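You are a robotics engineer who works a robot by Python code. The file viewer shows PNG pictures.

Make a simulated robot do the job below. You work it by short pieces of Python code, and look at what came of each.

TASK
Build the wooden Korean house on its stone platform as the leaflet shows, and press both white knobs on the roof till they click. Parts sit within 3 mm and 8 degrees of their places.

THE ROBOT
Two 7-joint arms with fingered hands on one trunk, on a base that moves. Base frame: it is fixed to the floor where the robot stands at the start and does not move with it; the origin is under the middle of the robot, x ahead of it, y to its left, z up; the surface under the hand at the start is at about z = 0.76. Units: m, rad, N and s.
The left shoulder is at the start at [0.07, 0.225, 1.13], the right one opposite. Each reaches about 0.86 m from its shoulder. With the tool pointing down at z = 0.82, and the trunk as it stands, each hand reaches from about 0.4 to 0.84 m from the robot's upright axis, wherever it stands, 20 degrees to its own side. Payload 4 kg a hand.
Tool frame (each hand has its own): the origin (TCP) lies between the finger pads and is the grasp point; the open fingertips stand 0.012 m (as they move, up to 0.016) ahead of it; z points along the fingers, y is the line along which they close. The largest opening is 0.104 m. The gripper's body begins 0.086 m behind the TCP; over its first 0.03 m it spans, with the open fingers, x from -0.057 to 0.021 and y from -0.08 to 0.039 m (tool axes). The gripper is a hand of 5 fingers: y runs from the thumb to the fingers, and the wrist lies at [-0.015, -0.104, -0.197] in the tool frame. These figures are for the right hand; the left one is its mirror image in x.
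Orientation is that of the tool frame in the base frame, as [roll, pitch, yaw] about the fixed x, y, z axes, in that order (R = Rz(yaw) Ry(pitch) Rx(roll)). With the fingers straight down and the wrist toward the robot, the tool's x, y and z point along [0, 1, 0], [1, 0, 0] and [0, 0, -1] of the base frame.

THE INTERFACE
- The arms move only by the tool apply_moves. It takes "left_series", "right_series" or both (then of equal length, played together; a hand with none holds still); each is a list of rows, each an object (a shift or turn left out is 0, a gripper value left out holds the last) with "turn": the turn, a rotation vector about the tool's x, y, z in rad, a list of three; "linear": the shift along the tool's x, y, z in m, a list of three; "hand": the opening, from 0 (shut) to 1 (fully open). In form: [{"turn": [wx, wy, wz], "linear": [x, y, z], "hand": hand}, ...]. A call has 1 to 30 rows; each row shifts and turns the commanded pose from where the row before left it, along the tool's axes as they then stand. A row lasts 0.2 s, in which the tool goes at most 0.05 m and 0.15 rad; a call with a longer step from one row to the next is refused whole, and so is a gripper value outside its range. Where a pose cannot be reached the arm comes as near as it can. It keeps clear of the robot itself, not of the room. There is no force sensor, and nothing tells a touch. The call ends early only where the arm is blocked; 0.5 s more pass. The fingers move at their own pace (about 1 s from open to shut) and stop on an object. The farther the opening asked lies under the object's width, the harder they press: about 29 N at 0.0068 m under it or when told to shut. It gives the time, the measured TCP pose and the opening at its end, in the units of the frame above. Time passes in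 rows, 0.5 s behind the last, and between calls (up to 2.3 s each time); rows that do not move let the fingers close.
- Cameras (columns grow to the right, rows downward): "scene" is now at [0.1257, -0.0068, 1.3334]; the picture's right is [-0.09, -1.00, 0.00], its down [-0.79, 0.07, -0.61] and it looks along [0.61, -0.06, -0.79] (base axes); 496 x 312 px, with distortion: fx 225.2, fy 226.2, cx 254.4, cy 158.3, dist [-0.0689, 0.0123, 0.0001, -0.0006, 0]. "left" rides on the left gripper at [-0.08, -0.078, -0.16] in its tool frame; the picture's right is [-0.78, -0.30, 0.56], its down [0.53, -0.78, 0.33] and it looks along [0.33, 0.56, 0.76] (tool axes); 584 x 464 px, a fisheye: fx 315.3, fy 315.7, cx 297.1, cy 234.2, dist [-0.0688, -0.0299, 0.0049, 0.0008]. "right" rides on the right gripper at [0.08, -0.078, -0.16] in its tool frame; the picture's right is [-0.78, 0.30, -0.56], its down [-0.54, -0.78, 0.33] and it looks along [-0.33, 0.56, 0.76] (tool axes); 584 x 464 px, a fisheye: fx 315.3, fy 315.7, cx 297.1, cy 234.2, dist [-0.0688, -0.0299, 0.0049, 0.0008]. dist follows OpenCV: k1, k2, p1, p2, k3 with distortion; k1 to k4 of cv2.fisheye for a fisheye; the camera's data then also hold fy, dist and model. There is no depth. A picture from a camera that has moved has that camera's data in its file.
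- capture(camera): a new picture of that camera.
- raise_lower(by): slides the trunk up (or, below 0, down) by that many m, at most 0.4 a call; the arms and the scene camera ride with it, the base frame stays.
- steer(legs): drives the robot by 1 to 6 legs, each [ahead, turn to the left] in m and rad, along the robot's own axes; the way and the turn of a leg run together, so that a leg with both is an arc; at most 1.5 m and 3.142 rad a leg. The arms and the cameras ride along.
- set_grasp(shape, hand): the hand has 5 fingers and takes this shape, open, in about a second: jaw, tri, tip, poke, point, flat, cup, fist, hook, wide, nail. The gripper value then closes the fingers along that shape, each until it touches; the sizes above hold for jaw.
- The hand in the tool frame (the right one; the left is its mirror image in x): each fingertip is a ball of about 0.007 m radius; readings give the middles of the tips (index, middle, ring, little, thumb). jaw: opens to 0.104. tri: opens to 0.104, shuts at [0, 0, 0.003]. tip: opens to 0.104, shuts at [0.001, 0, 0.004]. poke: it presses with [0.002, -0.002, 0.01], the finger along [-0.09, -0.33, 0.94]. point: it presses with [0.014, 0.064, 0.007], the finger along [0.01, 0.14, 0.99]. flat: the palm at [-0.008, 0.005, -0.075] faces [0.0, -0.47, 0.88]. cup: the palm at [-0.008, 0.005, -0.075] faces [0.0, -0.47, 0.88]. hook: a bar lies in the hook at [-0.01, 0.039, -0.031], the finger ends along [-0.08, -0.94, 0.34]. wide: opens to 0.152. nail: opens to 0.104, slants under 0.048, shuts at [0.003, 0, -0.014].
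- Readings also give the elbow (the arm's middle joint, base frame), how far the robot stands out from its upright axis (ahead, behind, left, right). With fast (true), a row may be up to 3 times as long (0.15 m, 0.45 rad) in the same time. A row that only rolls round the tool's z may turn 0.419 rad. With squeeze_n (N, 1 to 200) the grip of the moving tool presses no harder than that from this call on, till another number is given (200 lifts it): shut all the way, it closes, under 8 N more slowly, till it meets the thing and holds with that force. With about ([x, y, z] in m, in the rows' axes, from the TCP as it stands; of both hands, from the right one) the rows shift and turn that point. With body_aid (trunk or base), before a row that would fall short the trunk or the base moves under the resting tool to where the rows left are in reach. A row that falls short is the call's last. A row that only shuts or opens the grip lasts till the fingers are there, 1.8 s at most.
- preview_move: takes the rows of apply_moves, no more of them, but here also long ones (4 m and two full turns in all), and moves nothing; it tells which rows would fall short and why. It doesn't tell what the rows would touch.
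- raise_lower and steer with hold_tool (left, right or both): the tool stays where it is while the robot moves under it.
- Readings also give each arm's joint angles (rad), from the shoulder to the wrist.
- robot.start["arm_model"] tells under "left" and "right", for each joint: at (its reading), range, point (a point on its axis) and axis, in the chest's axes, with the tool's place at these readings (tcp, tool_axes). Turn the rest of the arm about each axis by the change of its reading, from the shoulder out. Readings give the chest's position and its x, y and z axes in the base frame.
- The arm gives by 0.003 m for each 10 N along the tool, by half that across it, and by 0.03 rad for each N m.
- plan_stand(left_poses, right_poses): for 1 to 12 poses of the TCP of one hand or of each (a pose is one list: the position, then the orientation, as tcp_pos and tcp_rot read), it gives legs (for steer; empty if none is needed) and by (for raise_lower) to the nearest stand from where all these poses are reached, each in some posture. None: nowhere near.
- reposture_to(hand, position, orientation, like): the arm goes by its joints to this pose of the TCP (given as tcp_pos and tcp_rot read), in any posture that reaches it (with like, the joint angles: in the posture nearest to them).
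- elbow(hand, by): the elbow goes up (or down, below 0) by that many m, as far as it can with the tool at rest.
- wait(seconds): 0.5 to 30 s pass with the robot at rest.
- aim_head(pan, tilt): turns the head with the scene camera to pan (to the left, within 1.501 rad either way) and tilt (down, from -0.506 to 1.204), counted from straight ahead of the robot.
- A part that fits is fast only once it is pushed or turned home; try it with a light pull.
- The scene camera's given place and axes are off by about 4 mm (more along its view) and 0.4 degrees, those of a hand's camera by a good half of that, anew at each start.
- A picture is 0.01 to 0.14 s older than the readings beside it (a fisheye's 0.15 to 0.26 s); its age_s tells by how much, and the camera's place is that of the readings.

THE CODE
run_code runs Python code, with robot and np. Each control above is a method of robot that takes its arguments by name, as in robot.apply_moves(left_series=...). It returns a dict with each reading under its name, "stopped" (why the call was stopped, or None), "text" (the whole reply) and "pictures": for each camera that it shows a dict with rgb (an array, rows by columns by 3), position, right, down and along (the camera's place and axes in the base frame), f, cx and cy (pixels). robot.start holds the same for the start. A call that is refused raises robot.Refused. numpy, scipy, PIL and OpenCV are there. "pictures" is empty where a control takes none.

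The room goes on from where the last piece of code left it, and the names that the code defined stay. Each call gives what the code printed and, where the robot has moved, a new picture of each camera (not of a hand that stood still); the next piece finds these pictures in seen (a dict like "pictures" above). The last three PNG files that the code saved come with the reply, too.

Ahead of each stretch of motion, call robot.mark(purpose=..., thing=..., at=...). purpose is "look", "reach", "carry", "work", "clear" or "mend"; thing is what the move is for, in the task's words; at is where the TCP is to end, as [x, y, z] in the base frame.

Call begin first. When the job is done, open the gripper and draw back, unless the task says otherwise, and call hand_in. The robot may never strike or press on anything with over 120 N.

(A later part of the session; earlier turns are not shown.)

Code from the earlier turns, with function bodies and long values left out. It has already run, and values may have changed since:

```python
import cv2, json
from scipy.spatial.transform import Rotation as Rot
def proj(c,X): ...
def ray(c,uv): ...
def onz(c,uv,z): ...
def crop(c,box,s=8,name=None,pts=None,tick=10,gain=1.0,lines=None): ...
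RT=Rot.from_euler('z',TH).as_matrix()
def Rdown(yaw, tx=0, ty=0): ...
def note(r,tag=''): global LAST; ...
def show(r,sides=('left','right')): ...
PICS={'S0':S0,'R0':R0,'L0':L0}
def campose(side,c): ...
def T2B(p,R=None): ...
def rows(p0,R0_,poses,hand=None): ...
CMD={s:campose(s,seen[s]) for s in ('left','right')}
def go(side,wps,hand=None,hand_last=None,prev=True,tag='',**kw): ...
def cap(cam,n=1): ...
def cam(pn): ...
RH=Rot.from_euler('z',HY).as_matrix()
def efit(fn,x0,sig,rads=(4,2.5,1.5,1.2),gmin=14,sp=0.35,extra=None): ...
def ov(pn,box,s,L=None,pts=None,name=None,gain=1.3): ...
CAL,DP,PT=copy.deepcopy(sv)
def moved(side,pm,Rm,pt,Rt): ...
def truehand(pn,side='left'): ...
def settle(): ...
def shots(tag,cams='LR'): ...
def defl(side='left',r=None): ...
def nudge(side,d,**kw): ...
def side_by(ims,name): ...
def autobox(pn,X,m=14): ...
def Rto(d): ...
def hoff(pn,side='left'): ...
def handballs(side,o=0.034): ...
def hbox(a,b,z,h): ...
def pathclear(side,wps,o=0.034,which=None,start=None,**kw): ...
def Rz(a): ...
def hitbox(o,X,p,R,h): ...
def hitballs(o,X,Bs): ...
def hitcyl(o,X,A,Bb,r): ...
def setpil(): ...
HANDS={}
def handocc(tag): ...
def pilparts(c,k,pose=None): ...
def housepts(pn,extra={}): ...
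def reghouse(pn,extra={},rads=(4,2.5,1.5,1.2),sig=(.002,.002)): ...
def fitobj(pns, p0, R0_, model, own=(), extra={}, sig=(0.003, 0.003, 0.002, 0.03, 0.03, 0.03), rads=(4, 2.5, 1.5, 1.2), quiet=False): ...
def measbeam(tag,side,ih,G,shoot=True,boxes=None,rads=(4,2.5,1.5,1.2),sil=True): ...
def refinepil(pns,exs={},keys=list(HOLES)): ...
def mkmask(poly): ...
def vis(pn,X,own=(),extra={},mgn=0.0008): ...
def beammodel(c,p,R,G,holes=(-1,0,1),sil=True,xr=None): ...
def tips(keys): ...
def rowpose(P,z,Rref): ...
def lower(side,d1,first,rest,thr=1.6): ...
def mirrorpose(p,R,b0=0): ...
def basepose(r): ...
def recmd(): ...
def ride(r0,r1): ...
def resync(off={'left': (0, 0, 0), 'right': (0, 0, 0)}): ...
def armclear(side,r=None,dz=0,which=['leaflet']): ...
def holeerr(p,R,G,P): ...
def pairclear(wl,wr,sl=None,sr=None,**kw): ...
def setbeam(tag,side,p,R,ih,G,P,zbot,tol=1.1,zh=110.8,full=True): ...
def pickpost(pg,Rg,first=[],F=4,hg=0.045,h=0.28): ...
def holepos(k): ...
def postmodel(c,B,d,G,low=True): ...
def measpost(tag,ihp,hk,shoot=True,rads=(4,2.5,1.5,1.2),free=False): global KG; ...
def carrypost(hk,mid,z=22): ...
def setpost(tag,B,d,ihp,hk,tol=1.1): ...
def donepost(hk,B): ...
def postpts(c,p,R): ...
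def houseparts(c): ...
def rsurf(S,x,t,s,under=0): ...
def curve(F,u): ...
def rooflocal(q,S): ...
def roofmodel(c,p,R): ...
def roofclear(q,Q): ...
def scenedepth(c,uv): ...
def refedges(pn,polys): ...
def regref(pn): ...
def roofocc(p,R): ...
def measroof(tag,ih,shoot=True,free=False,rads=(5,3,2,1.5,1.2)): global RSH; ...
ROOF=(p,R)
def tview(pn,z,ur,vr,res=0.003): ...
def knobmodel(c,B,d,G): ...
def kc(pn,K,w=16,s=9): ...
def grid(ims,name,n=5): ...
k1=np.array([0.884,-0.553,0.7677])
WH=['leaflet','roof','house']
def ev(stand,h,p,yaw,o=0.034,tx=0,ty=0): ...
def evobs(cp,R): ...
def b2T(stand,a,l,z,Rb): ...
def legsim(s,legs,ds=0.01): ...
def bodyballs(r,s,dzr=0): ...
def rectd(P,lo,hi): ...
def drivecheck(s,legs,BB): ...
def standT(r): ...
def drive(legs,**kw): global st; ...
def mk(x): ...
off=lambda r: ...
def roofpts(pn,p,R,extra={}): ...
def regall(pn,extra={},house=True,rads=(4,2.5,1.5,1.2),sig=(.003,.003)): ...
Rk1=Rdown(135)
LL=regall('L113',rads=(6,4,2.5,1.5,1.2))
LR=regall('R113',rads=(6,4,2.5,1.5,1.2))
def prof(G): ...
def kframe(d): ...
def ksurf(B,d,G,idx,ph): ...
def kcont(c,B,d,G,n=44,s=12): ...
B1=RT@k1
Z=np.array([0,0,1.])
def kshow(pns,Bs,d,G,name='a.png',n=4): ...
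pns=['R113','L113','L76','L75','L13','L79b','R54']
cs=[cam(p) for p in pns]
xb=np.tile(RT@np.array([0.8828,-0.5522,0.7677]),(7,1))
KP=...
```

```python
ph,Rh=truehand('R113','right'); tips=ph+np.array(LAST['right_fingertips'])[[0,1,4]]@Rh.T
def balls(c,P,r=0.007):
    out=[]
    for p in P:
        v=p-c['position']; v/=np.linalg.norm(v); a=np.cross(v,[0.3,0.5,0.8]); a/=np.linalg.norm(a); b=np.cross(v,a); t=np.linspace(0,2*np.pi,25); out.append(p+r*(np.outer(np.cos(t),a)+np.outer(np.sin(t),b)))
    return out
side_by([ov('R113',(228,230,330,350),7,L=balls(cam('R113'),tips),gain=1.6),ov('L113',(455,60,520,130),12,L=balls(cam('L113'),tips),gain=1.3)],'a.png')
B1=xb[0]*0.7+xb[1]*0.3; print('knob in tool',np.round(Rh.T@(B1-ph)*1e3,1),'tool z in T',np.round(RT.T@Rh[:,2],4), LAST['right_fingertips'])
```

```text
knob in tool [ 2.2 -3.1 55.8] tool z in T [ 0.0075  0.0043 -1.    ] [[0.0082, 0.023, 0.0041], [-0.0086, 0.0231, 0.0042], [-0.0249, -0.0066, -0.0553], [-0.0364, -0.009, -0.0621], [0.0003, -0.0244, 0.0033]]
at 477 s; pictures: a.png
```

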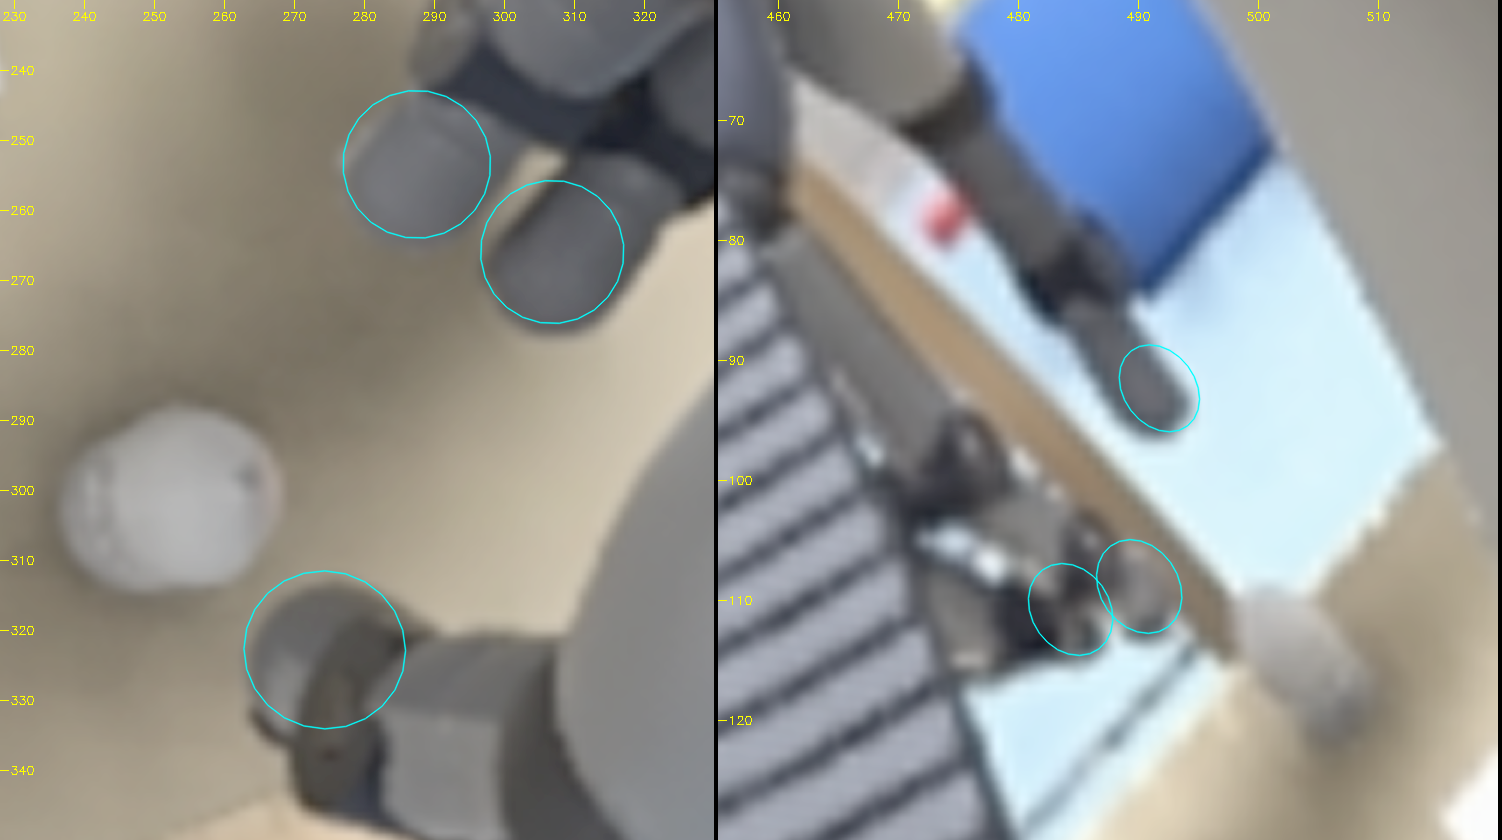

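```python
IHK=np.array([-0.0002,0.0005,0.0143])
dv=B1-Rh@IHK-ph; p,R=CMD['right']; print(np.round(RT.T@dv*1e3,1))
ps=[(p+np.r_[dv[:2]*a,dv[2]*b],R) for a,b in ((0.5,0.25),(1,0.6),(1,0.87),(1,1))]
r=note(robot.apply_moves(right_series=rows(p,R,ps))); CMD['right']=ps[-1]; defl('right'); shots('114'); HANDS['114']=LAST
def kfit(pns,B0,d0,sig,masks={},rads=(3,2,1.2,1.2),name='a.png',zc=0.011):
    cs=[cam(p) for p in pns]; B,d=B0,d0
    for c in cs: c['mask']=None
    for rr in (rads[:2],rads[2:]):
        cc=[]
        for c,pn in zip(cs,pns):
            i,ph_,Tn=kcont(c,B,d,KP,48); m=masks[pn](c,ksurf(B,d,KP,i,ph_)) if pn in masks else np.ones(48,bool); cc.append((i[m],ph_[m],Tn[m]))
        F=kframe(d0)
        def pose(x):
            dd=Rot.from_rotvec(F[:,:2]@x[3:5]).apply(d0); return B0+x[:3]+(d0-dd)*zc,dd
        def fn(x): return [(c,ksurf(*pose(x),KP,k[0],k[1]),k[2]) for c,k in zip(cs,cc)]
        x,sd,info=efit(fn,np.zeros(5),sig,rr,gmin=7); B,d=pose(x)
    print('knob fit d(T)',np.round(RT.T@(B-B0)*1e3,1),'tilt',np.round(np.degrees(RT.T@d)[:2],1),'sd',np.round(sd*1e3,1),info)
    side_by([crop(c,autobox(pn,[B,B+d*0.027],26 if pn[0]=='R' else 20),9 if pn[0]=='R' else 12,pts=X,gain=1.3) for (c,X,_),pn in zip(fn(x),pns)],name)
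    return B,d
def handmask(tag):
    ph,Rh=truehand('R'+tag,'right'); r=HANDS[tag]; hb=handballs('right',r['right_opening'])[:-8]; Bl=np.c_[ph+hb[:,:3]@Rh.T,hb[:,3]+0.0008]
    Bl=np.vstack([Bl,np.c_[ph+np.array(r['right_fingertips'])@Rh.T,[0.0078]*5]])
    return lambda c,X:~hitballs(c['position'],X,Bl)
regall('R114'); regall('L114'); hm=handmask('114')
B,d=kfit(['R114','L114'],B1,Z,[.002,.002,.0002,1e-3,1e-3],{'R114':hm,'L114':hm})
ph,Rh=truehand('R114','right'); print('knob in tool',np.round(Rh.T@(B-ph)*1e3,1))
```

```text
[  1.1  -4.1 -41.5]
defl(H) mm [-2.1  4.6  0.7] rot [ 4.1 -6.2  4.6]
R114 reg [-1.66 -2.49 -0.77  0.4   1.99 -3.51] sd [0.19 0.28 0.19 0.72 0.66 1.05] [(229, 393, 0.33)]
L114 reg [ 1.81 -3.24  1.34 -1.91  4.32  4.92] sd [0.2  0.26 0.19 0.67 0.46 0.72] [(393, 436, 0.22)]
knob fit d(T) [ 0.3  0.1 -0.1] tilt [-0.  0.] sd [0.1 0.1 0.2 1.  1. ] [(48, 48, 0.17), (32, 34, 0.32)]
knob in tool [-0.8  0.1 15.5]
at 479 s; pictures: scene, right, a.png
```

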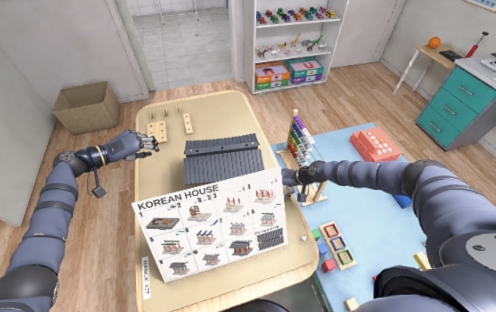

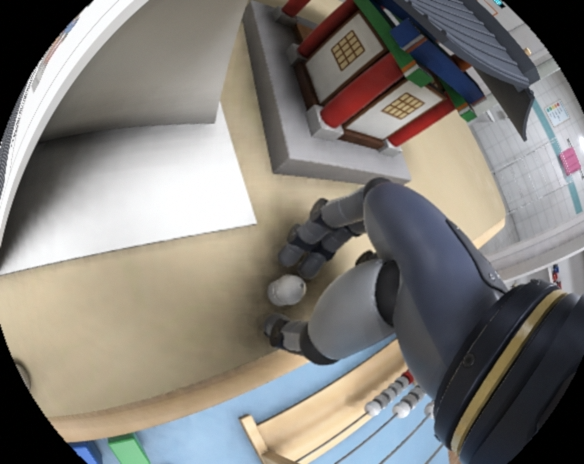

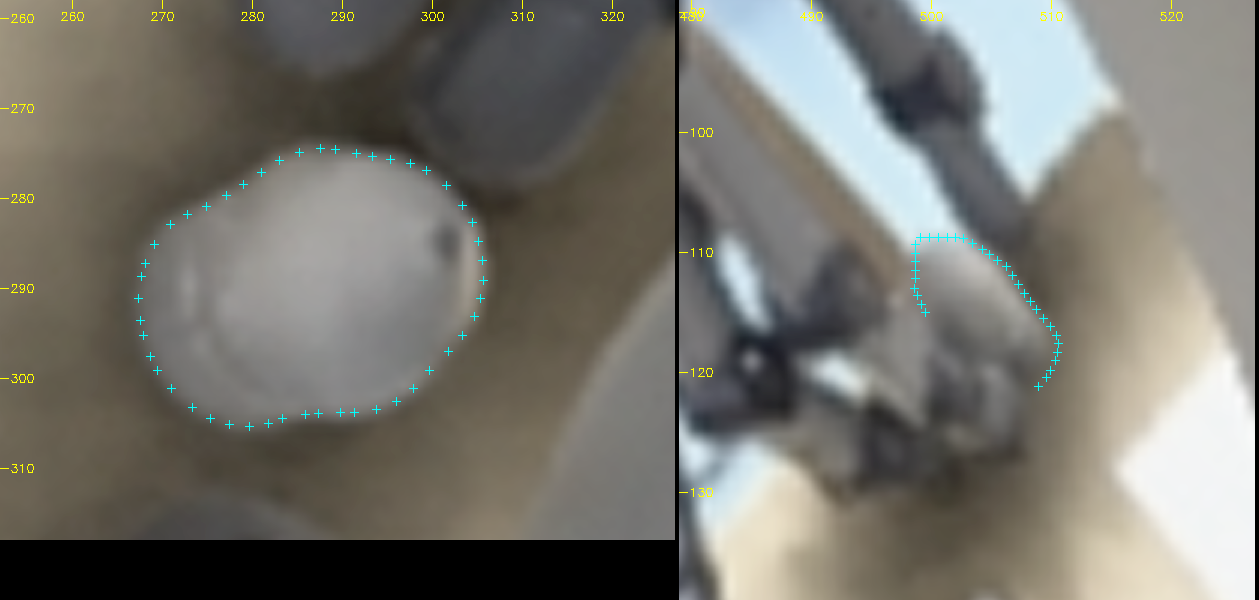

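```python
p,R=CMD['right']; ps=[(p-[0,0,0.001],R)]; r=note(robot.apply_moves(right_series=rows(p,R,ps)+[{'hand':0.08}],squeeze_n=5)); CMD['right']=ps[-1]
print(r['right_opening'],r['right_fingertips']); defl('right')
PICS['R115']=cap('right',2); PICS['L115']=cap('left',2); HANDS['115']=LAST; regall('R115'); regall('L115'); hm=handmask('115')
B,d=kfit(['R115','L115'],B,Z,[.002,.002,.0005,.05,.05],{'R115':hm,'L115':hm})
ph,Rh=truehand('R115','right'); ihk=(Rh.T@(B-ph),Rh.T@d); print('knob in tool',np.round(ihk[0]*1e3,1),np.round(ihk[1],3))
```

```text
0.0119 [[0.0093, 0.0115, 0.0042], [-0.0092, 0.0117, 0.0035], [-0.0248, -0.0067, -0.0598], [-0.0359, -0.0078, -0.0661], [-0.0002, -0.0153, 0.0024]]
defl(H) mm [-3.   4.6  0.9] rot [ 5.8 -7.4  4.6]
R115 reg [-0.11 -2.3  -0.69  0.19  2.1  -4.81] sd [0.2  0.27 0.18 0.7  0.64 1.07] [(228, 390, 0.31)]
L115 reg [ 1.96 -3.18  1.62 -2.59  4.76  4.93] sd [0.2  0.25 0.2  0.67 0.48 0.73] [(395, 436, 0.22)]
knob fit d(T) [-0.6 -0.1 -0.1] tilt [0.7 1. ] sd [ 0.1  0.1  0.2 12.8 12.6] [(30, 31, 0.15), (21, 22, 0.19)]
knob in tool [-1.4  0.4 14.4] [-0.03 -0.   -1.  ]
at 480 s; pictures: scene, right, a.png
```

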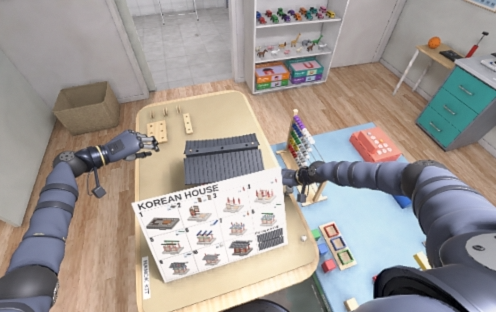

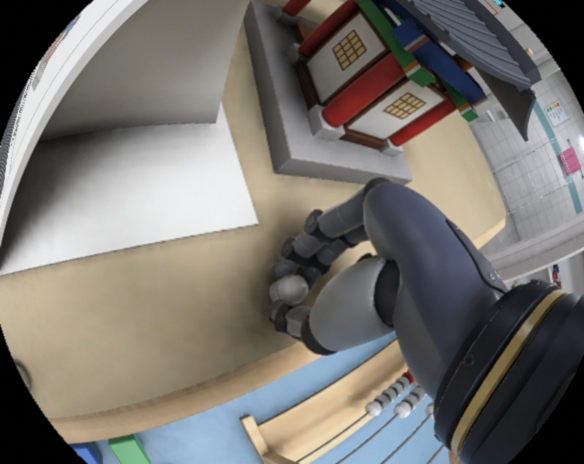

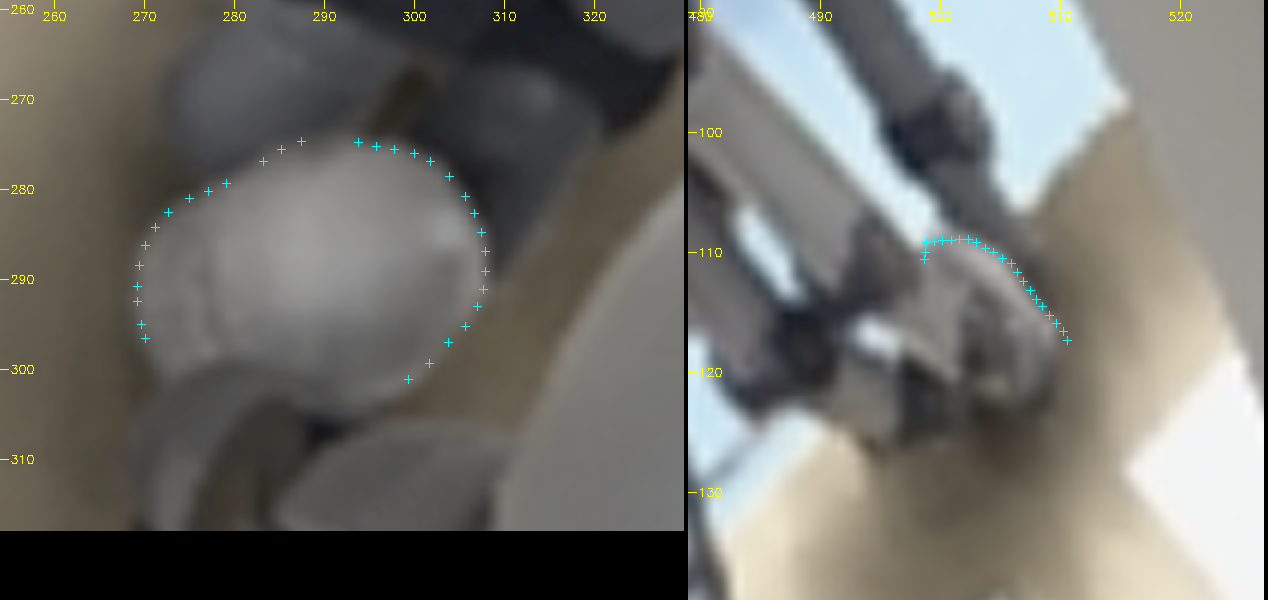

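```python
pegB=lambda s:ROOF[0]+ROOF[1]@np.array([s*0.1055,0,0])
print(RT.T@pegB(1),RT.T@pegB(-1))
robot.mark(purpose='carry',thing='white knob',at=[float(v) for v in pegB(1)+[0,0,0.0144]])
r=nudge('right',[0,0,30],vmax=0.012); print(r['right_opening'],r['right_fingertips'])
PICS['R116']=cap('right',2); PICS['L116']=cap('left',2); HANDS['116']=LAST; regall('R116'); regall('L116'); hm=handmask('116')
ph,Rh=truehand('R116','right')
B,d=kfit(['R116','L116'],ph+Rh@ihk[0],Rh@ihk[1],[.002,.002,.001,.05,.05],{'R116':hm,'L116':hm})
ihk=(Rh.T@(B-ph),Rh.T@d); print('knob in tool',np.round(ihk[0]*1e3,1),np.round(ihk[1],3))
Rp=Rdown(110); hov=pegB(1)+[0,0,0.0144+0.024]
wr=[T2B([0.897,-0.553,0.90],Rk1),T2B([0.895,-0.53,0.99],Rdown(130)),T2B([0.85,-0.48,1.04],Rdown(119)),(hov+RT@np.array([0.008,-0.006,0.018]),RT@Rdown(111)),(hov,RT@Rp)]
print(pathclear('right',wr,0.014,WH))
```

```text
[ 0.79695894 -0.44154989  0.98066398] [ 0.58797344 -0.41246348  0.98045933]
0.0104 [[0.0093, 0.0115, 0.0042], [-0.0085, 0.0111, 0.0045], [-0.0249, -0.0055, -0.0642], [-0.0363, -0.0073, -0.0683], [0.0001, -0.0143, 0.0034]]
R116 reg [-0.03 -2.26 -1.95  0.94  0.26 -4.85] sd [0.17 0.26 0.17 0.66 0.64 0.95] [(215, 271, 0.29)]
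L116 reg [ 1.86 -3.01  1.22 -2.49  3.99  4.37] sd [0.2  0.25 0.2  0.67 0.47 0.74] [(401, 436, 0.26)]
knob fit d(T) [ 0.1 -0.3  0.3] tilt [-0.1  0.2] sd [ 0.1  0.2  0.3 13.6 13. ] [(29, 30, 0.16), (16, 21, 0.29)]
knob in tool [-1.3  0.1 14.1] [-0.013 -0.001 -1.   ]
{'leaflet': (43, (8, 14, 4), 0.0), 'roof': (27, (8, 14, 4), 0.97)}
at 482 s; pictures: scene, right, a.png
```

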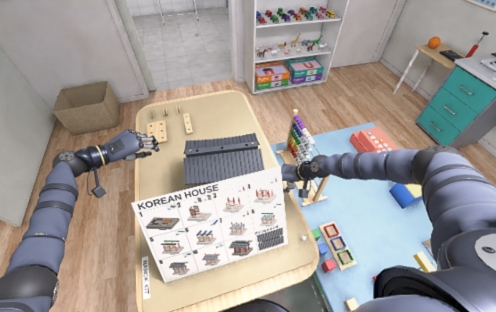

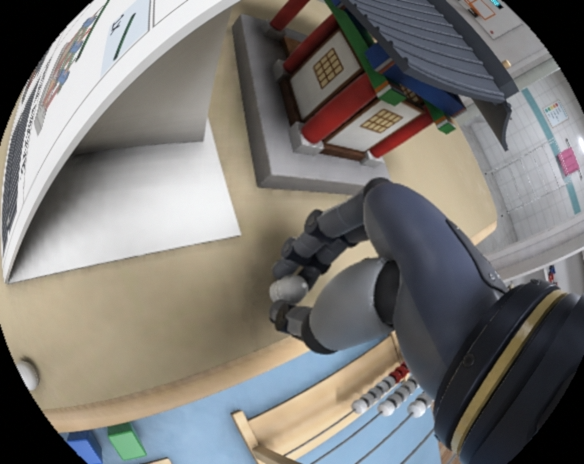

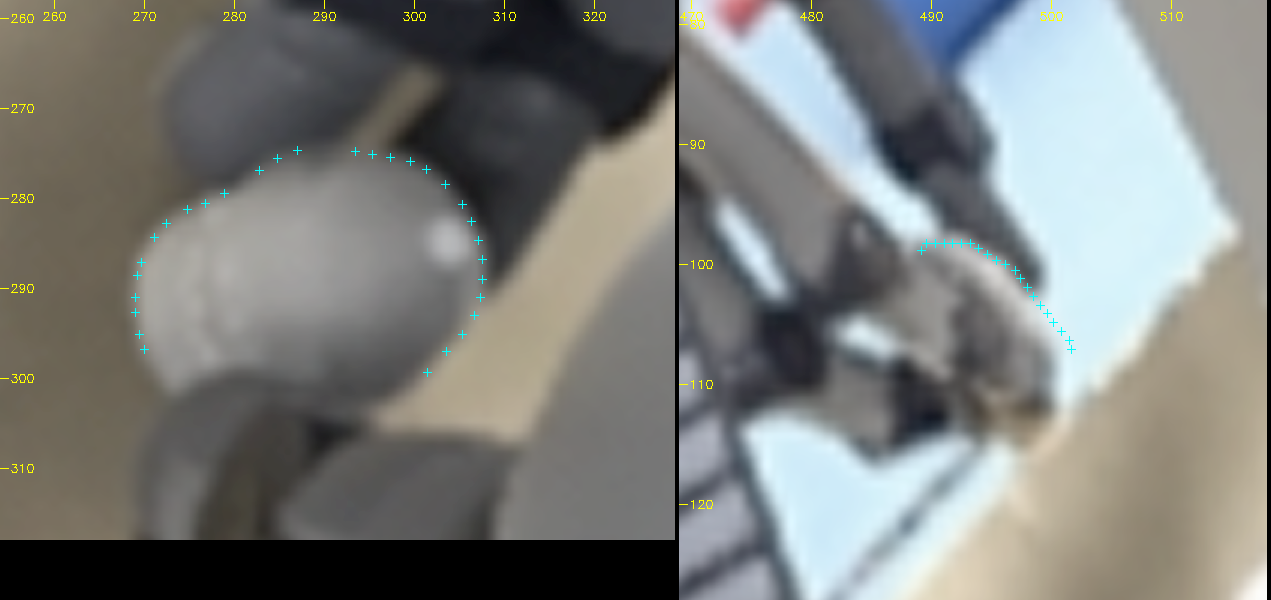

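```python
r=go('right',wr,vmax=0.033); print(r['right_opening'],r['right_fingertips']); show(r,('right',)); print(r['chest axes'])
def meask(tag,s,ihk,shoot=True,rads=(3,2,1.2,1.2),sig=[.002,.002,.001,.05,.05],rreg=(4,2.5,1.5,1.2),extra={}):
    if shoot:
        settle(); PICS['R'+tag]=cap('right',2); PICS['L'+tag]=cap('left',3); HANDS[tag]=LAST; defl('right')
    ph,Rh=campose('right',PICS['R'+tag]); B0=ph+Rh@ihk[0]; ex={'held':('cyl',B0,B0+Rh@ihk[1]*0.026,0.0105),**extra}
    XR=regall('R'+tag,ex,house=False,rads=rreg,sig=(.003,.002)); XL=regall('L'+tag,ex); hm=handmask(tag); ph,Rh=truehand('R'+tag,'right')
    B,d=kfit(['R'+tag,'L'+tag],ph+Rh@ihk[0],Rh@ihk[1],sig,{'R'+tag:hm,'L'+tag:hm},rads)
    ih=(Rh.T@(B-ph),Rh.T@d); e=RH.T@(pegB(s)-B)*1e3; print('in tool',np.round(ih[0]*1e3,1),np.round(ih[1],3),'to go (H)',np.round(e,1),'tilt H',np.round(np.degrees(RH.T@d)[:2],1),'open',HANDS[tag]['right_opening'])
    side_by([ov('R'+tag,autobox('R'+tag,[pegB(s),B],95),4,pts=XR[0][0],gain=1.3),ov('L'+tag,autobox('L'+tag,[pegB(s),B],55),6,pts=XL[0][0],gain=1.3)],'b.png')
    return B,d,ih,e
B,d,ihk,e=meask('117',1,ihk,rreg=(6,4,2.5,1.5,1.2))
```

```text
0.0103 [[0.0093, 0.0115, 0.0042], [-0.0085, 0.0111, 0.0045], [-0.0249, -0.0055, -0.0642], [-0.0363, -0.0073, -0.0683], [0.0001, -0.0143, 0.0034]]
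right [0.8965, -0.129, 1.0191] T [ 0.7938 -0.4362  1.0191] [-3.141, 0.006, -2.42] 0.0103 q [1.478, 0.695, -1.904, 1.487, 1.082, -0.616, 0.737] elb [ 1.057 -0.74   1.331]
t 484.4 [0.9634, -0.7808, 1.919] [0.9455, -0.7883, 1.3645]
[[-0.3416, 0.9398, -0.0001], [-0.9397, -0.3416, -0.017], [-0.016, -0.0057, 0.9999]]
defl(H) mm [-4.2  4.5  0.1] rot [ 1.5 -6.  13. ]
R117 reg [-0.86 -0.01  0.39 -0.88 -1.5   2.29] sd [0.25 0.23 0.15 0.87 0.88 0.6 ] [(197, 207, 0.17)]
L117 reg [ 1.01 -3.46  1.24 -1.16  3.54  3.95] sd [0.2  0.27 0.2  0.68 0.46 0.76] [(387, 436, 0.22)]
knob fit d(T) [-0.7 -0.7  1.9] tilt [ 1.1 -1.8] sd [ 0.1  0.1  0.2 12.7 10.4] [(30, 32, 0.18), (30, 30, 0.26)]
in tool [-0.4 -0.3 12.2] [-0.013 -0.039 -0.999] to go (H) [  4.6  -4.6 -26.7] tilt H [ 1.3 -1.6] open 0.0104
at 485 s; pictures: scene, right, a.png, b.png
```

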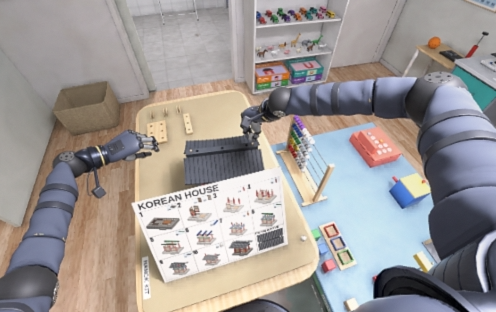

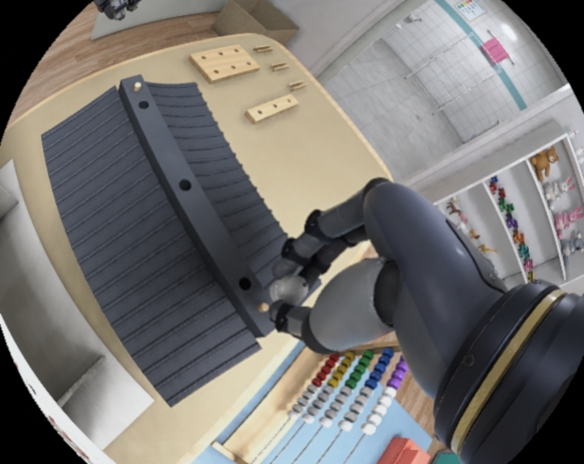

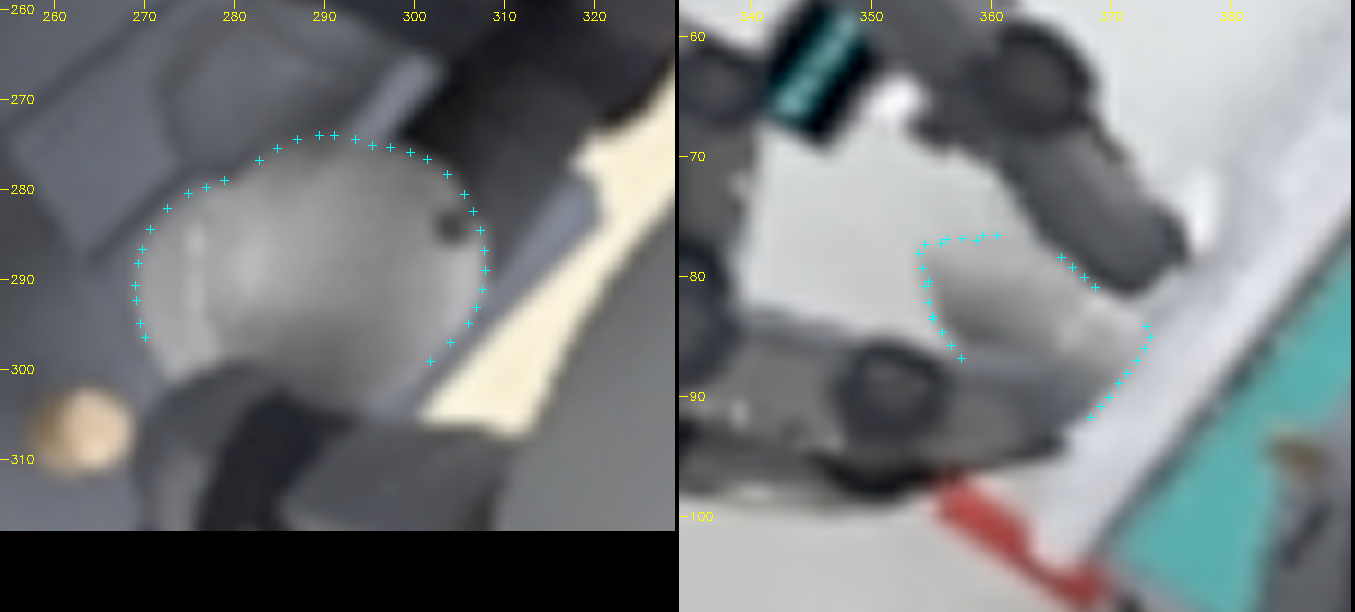

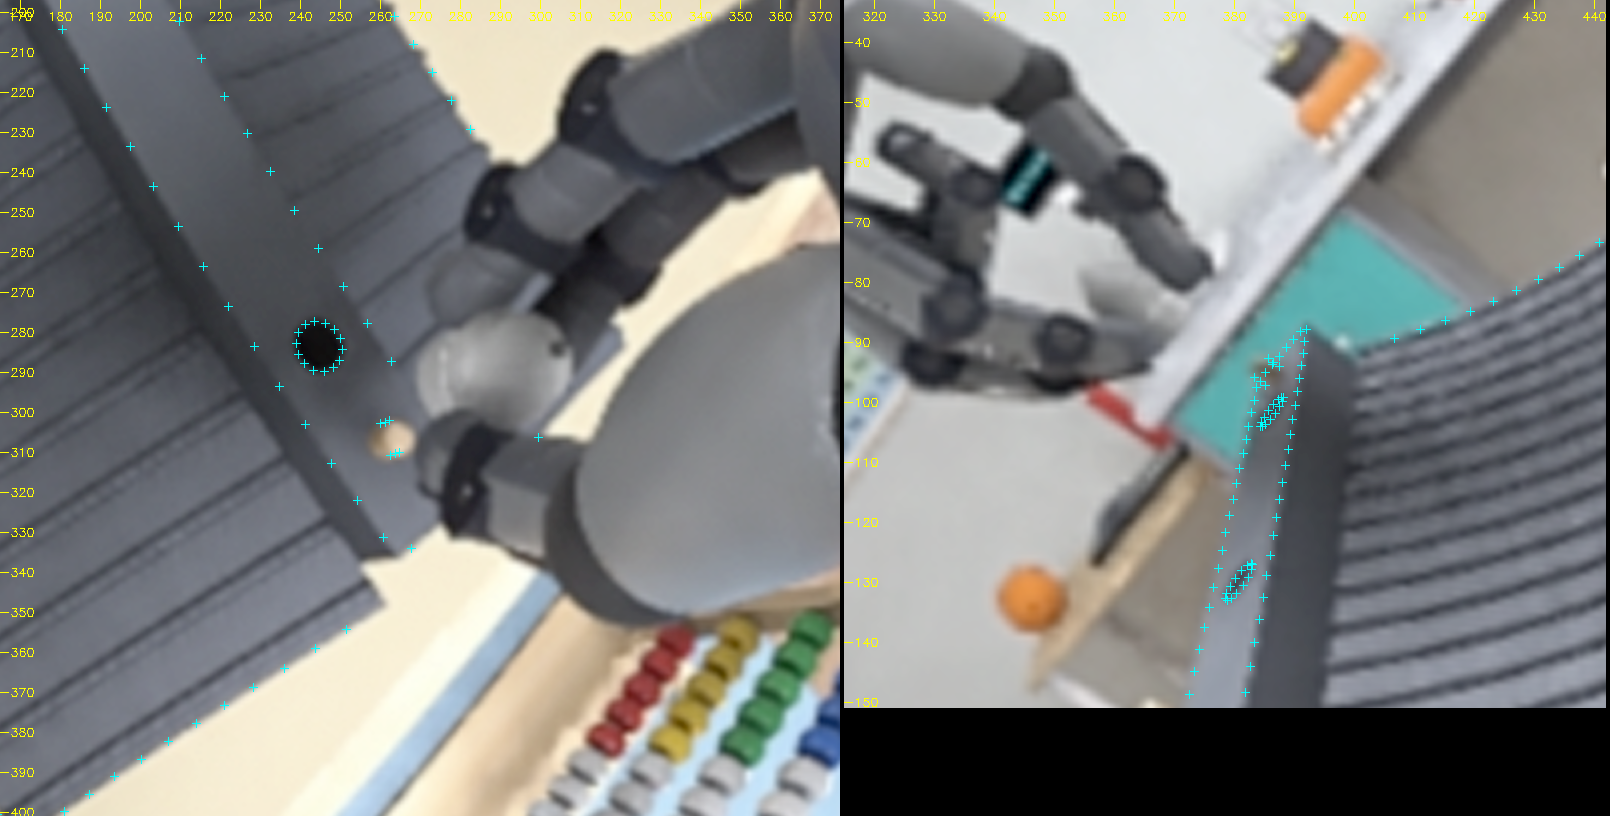

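```python
def pegl(c,s,h=0.0065,r=0.003):
    P=pegB(s); t=np.linspace(0,2*np.pi,25); C=np.c_[np.cos(t),np.sin(t),0*t]*r; return [P+C,P+C+[0,0,h]]
def ridgel(): return [ROOF[0]+np.array([[-.125,-.011,0],[0,-.011,0],[.06,-.011,0],[.125,-.011,0],[.125,.011,0],[.06,.011,0],[0,.011,0],[-.125,.011,0],[-.125,-.011,0]])@ROOF[1].T]
ph,Rh=truehand('R117','right'); tips=ph+np.array(LAST['right_fingertips'])[[0,1,4]]@Rh.T
cL,cR=cam('L117'),cam('R117')
a=ov('L117',(350,68,400,108),16,gain=1.3); b=ov('L117',(350,68,400,108),16,L=balls(cL,tips)+pegl(cL,1)+ridgel(),gain=1.3); side_by([a,b],'a.png')
a=ov('R117',(235,272,285,322),14,gain=1.3); b=ov('R117',(235,272,285,322),14,L=pegl(cR,1),gain=1.3); side_by([a,b],'b.png')
```

```text
at 485 s; pictures: a.png, b.png
```

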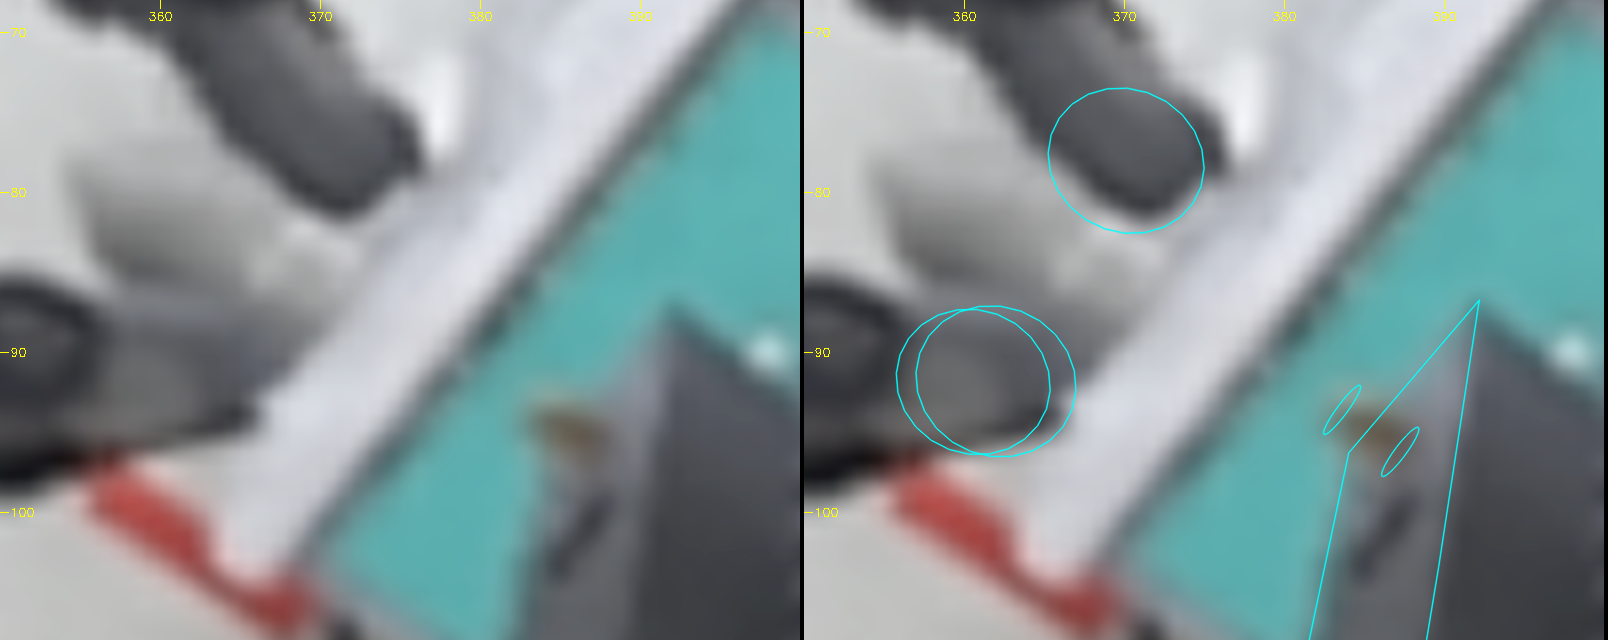

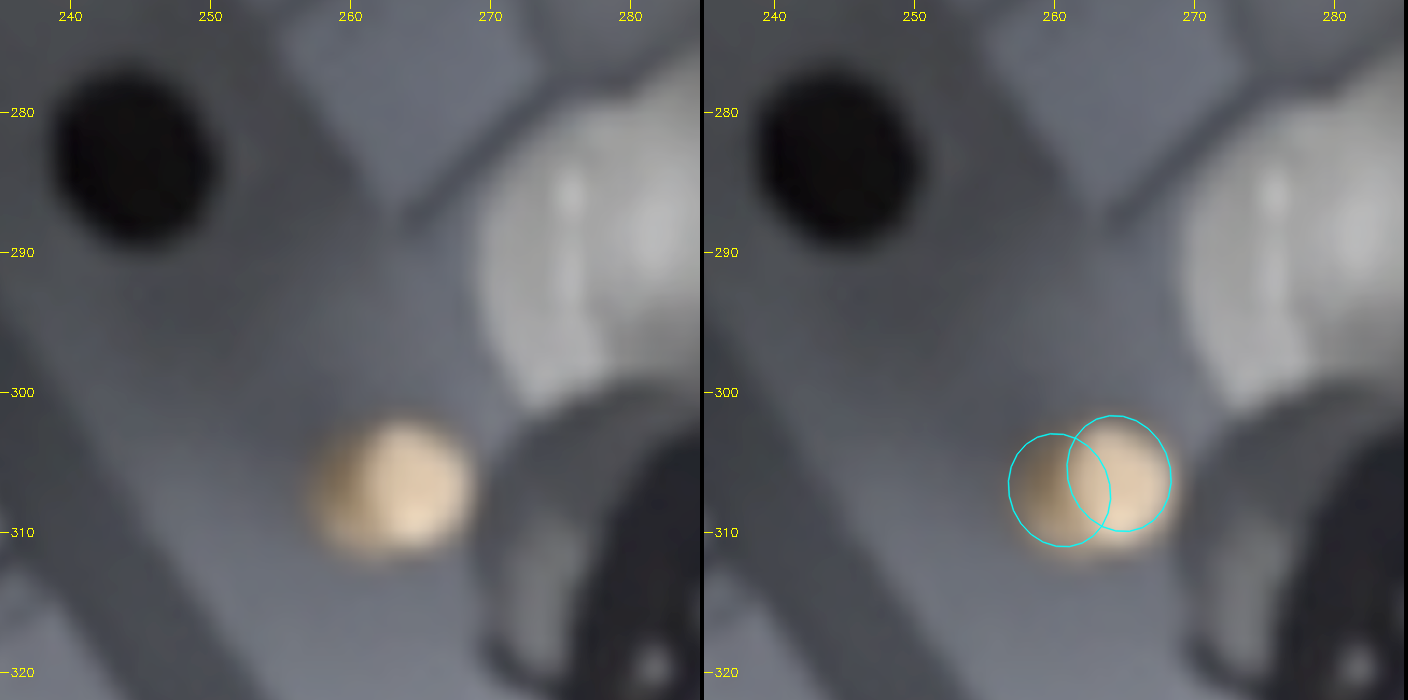

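```python
PEGO={1:RH@np.array([0.0003,0.0,0]),-1:np.zeros(3)}
pegB=lambda s:ROOF[0]+ROOF[1]@np.array([s*0.1055,0,0])+PEGO[s]
q=B+RH@np.array([4.3,-4.8,-15.5])*1e-3; Rc=Rot.from_rotvec(Rot.from_matrix(Rto(d)).as_rotvec()*0.7).as_matrix()
go('right',[moved('right',B,np.eye(3),q,Rc)],vmax=0.007,wmax=0.03,prev=False)
ihk=(ihk[0]*0.5+np.array([-1.3,0.1,14.1])*0.5e-3,ihk[1])
B,d,ihk,e=meask('118',1,ihk)
```

```text
defl(H) mm [-4.2  3.9  0.5] rot [ 2.2 -3.3 10.9]
R118 reg [ 0.43 -0.03 -0.08 -0.5  -0.94  0.04] sd [0.23 0.21 0.14 0.84 0.81 0.58] [(187, 199, 0.16)]
L118 reg [ 1.43 -3.48  1.34 -1.47  3.78  4.37] sd [0.2  0.27 0.2  0.69 0.45 0.77] [(391, 436, 0.22)]
knob fit d(T) [-0.5 -0.8  1.6] tilt [-0.5  1.1] sd [ 0.1  0.1  0.2 13.7 11.4] [(30, 33, 0.13), (30, 32, 0.26)]
in tool [-0.1 -0.7 11.5] [-0.008 -0.004 -1.   ] to go (H) [  0.3   1.9 -11.7] tilt H [-0.7  1. ] open 0.0105
at 487 s; pictures: scene, right, a.png, b.png
```

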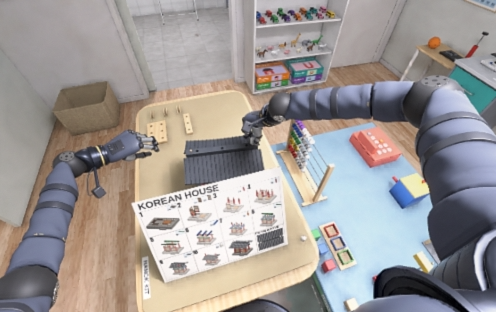

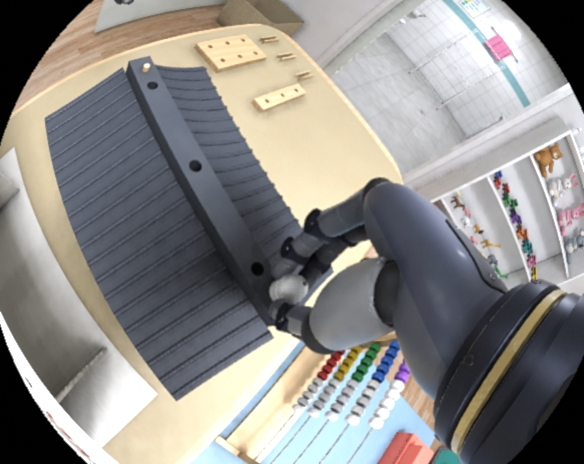

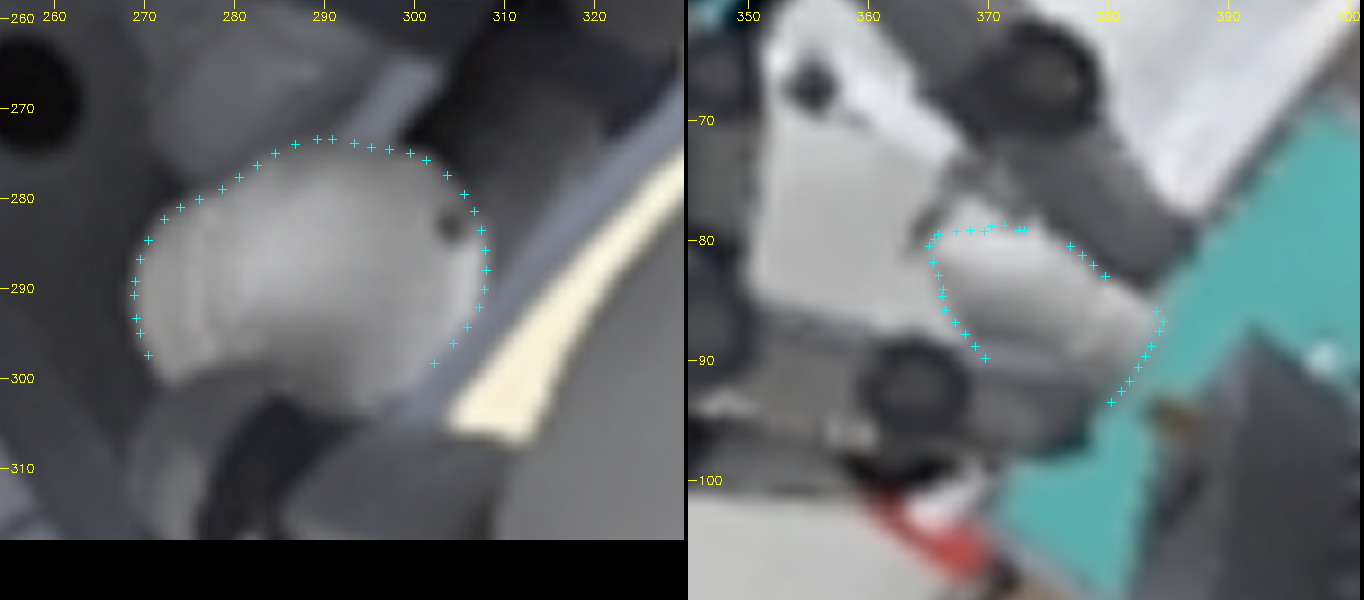

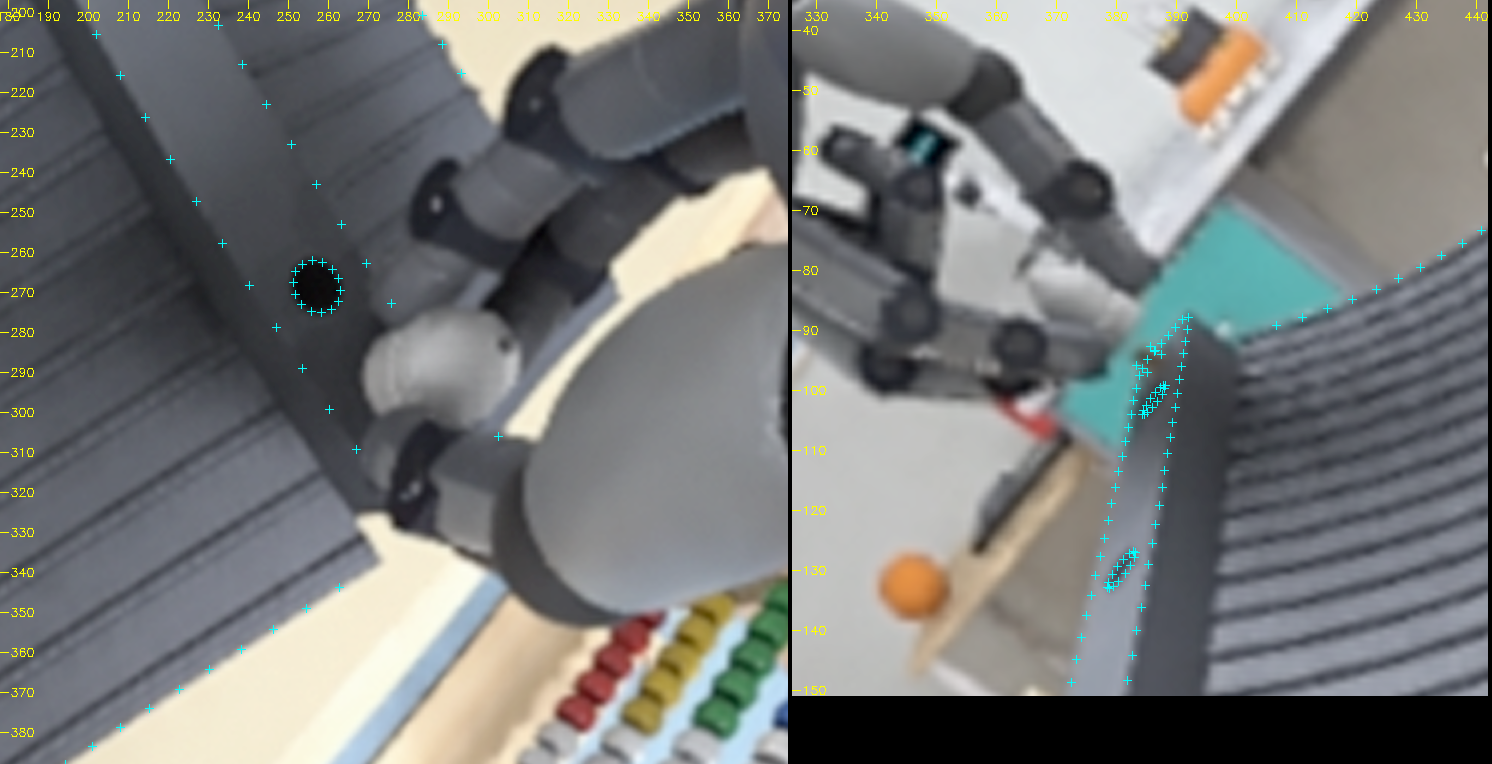

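```python
nudge('right',[0.3,1.6,-3.2],vmax=0.004)
B,d,ihk,e=meask('119',1,ihk)
```

```text
defl(H) mm [-3.2  3.3  0.3] rot [ 2.2 -3.3 10.9]
R119 reg [-0.78  0.65 -0.21 -1.12 -0.65  0.47] sd [0.22 0.21 0.14 0.84 0.81 0.59] [(188, 199, 0.16)]
L119 reg [ 1.34 -3.67  1.38 -1.05  4.09  4.4 ] sd [0.2  0.27 0.2  0.69 0.45 0.75] [(390, 436, 0.21)]
knob fit d(T) [-0.  -0.1 -0. ] tilt [-0.8  1.8] sd [ 0.1  0.1  0.2 13.9 12.3] [(31, 33, 0.15), (29, 30, 0.31)]
in tool [ 0.  -0.8 11.6] [-0.008  0.01  -1.   ] to go (H) [-0.5  0.7 -8.4] tilt H [-1.1  1.7] open 0.0115
at 489 s; pictures: scene, right, a.png, b.png
```

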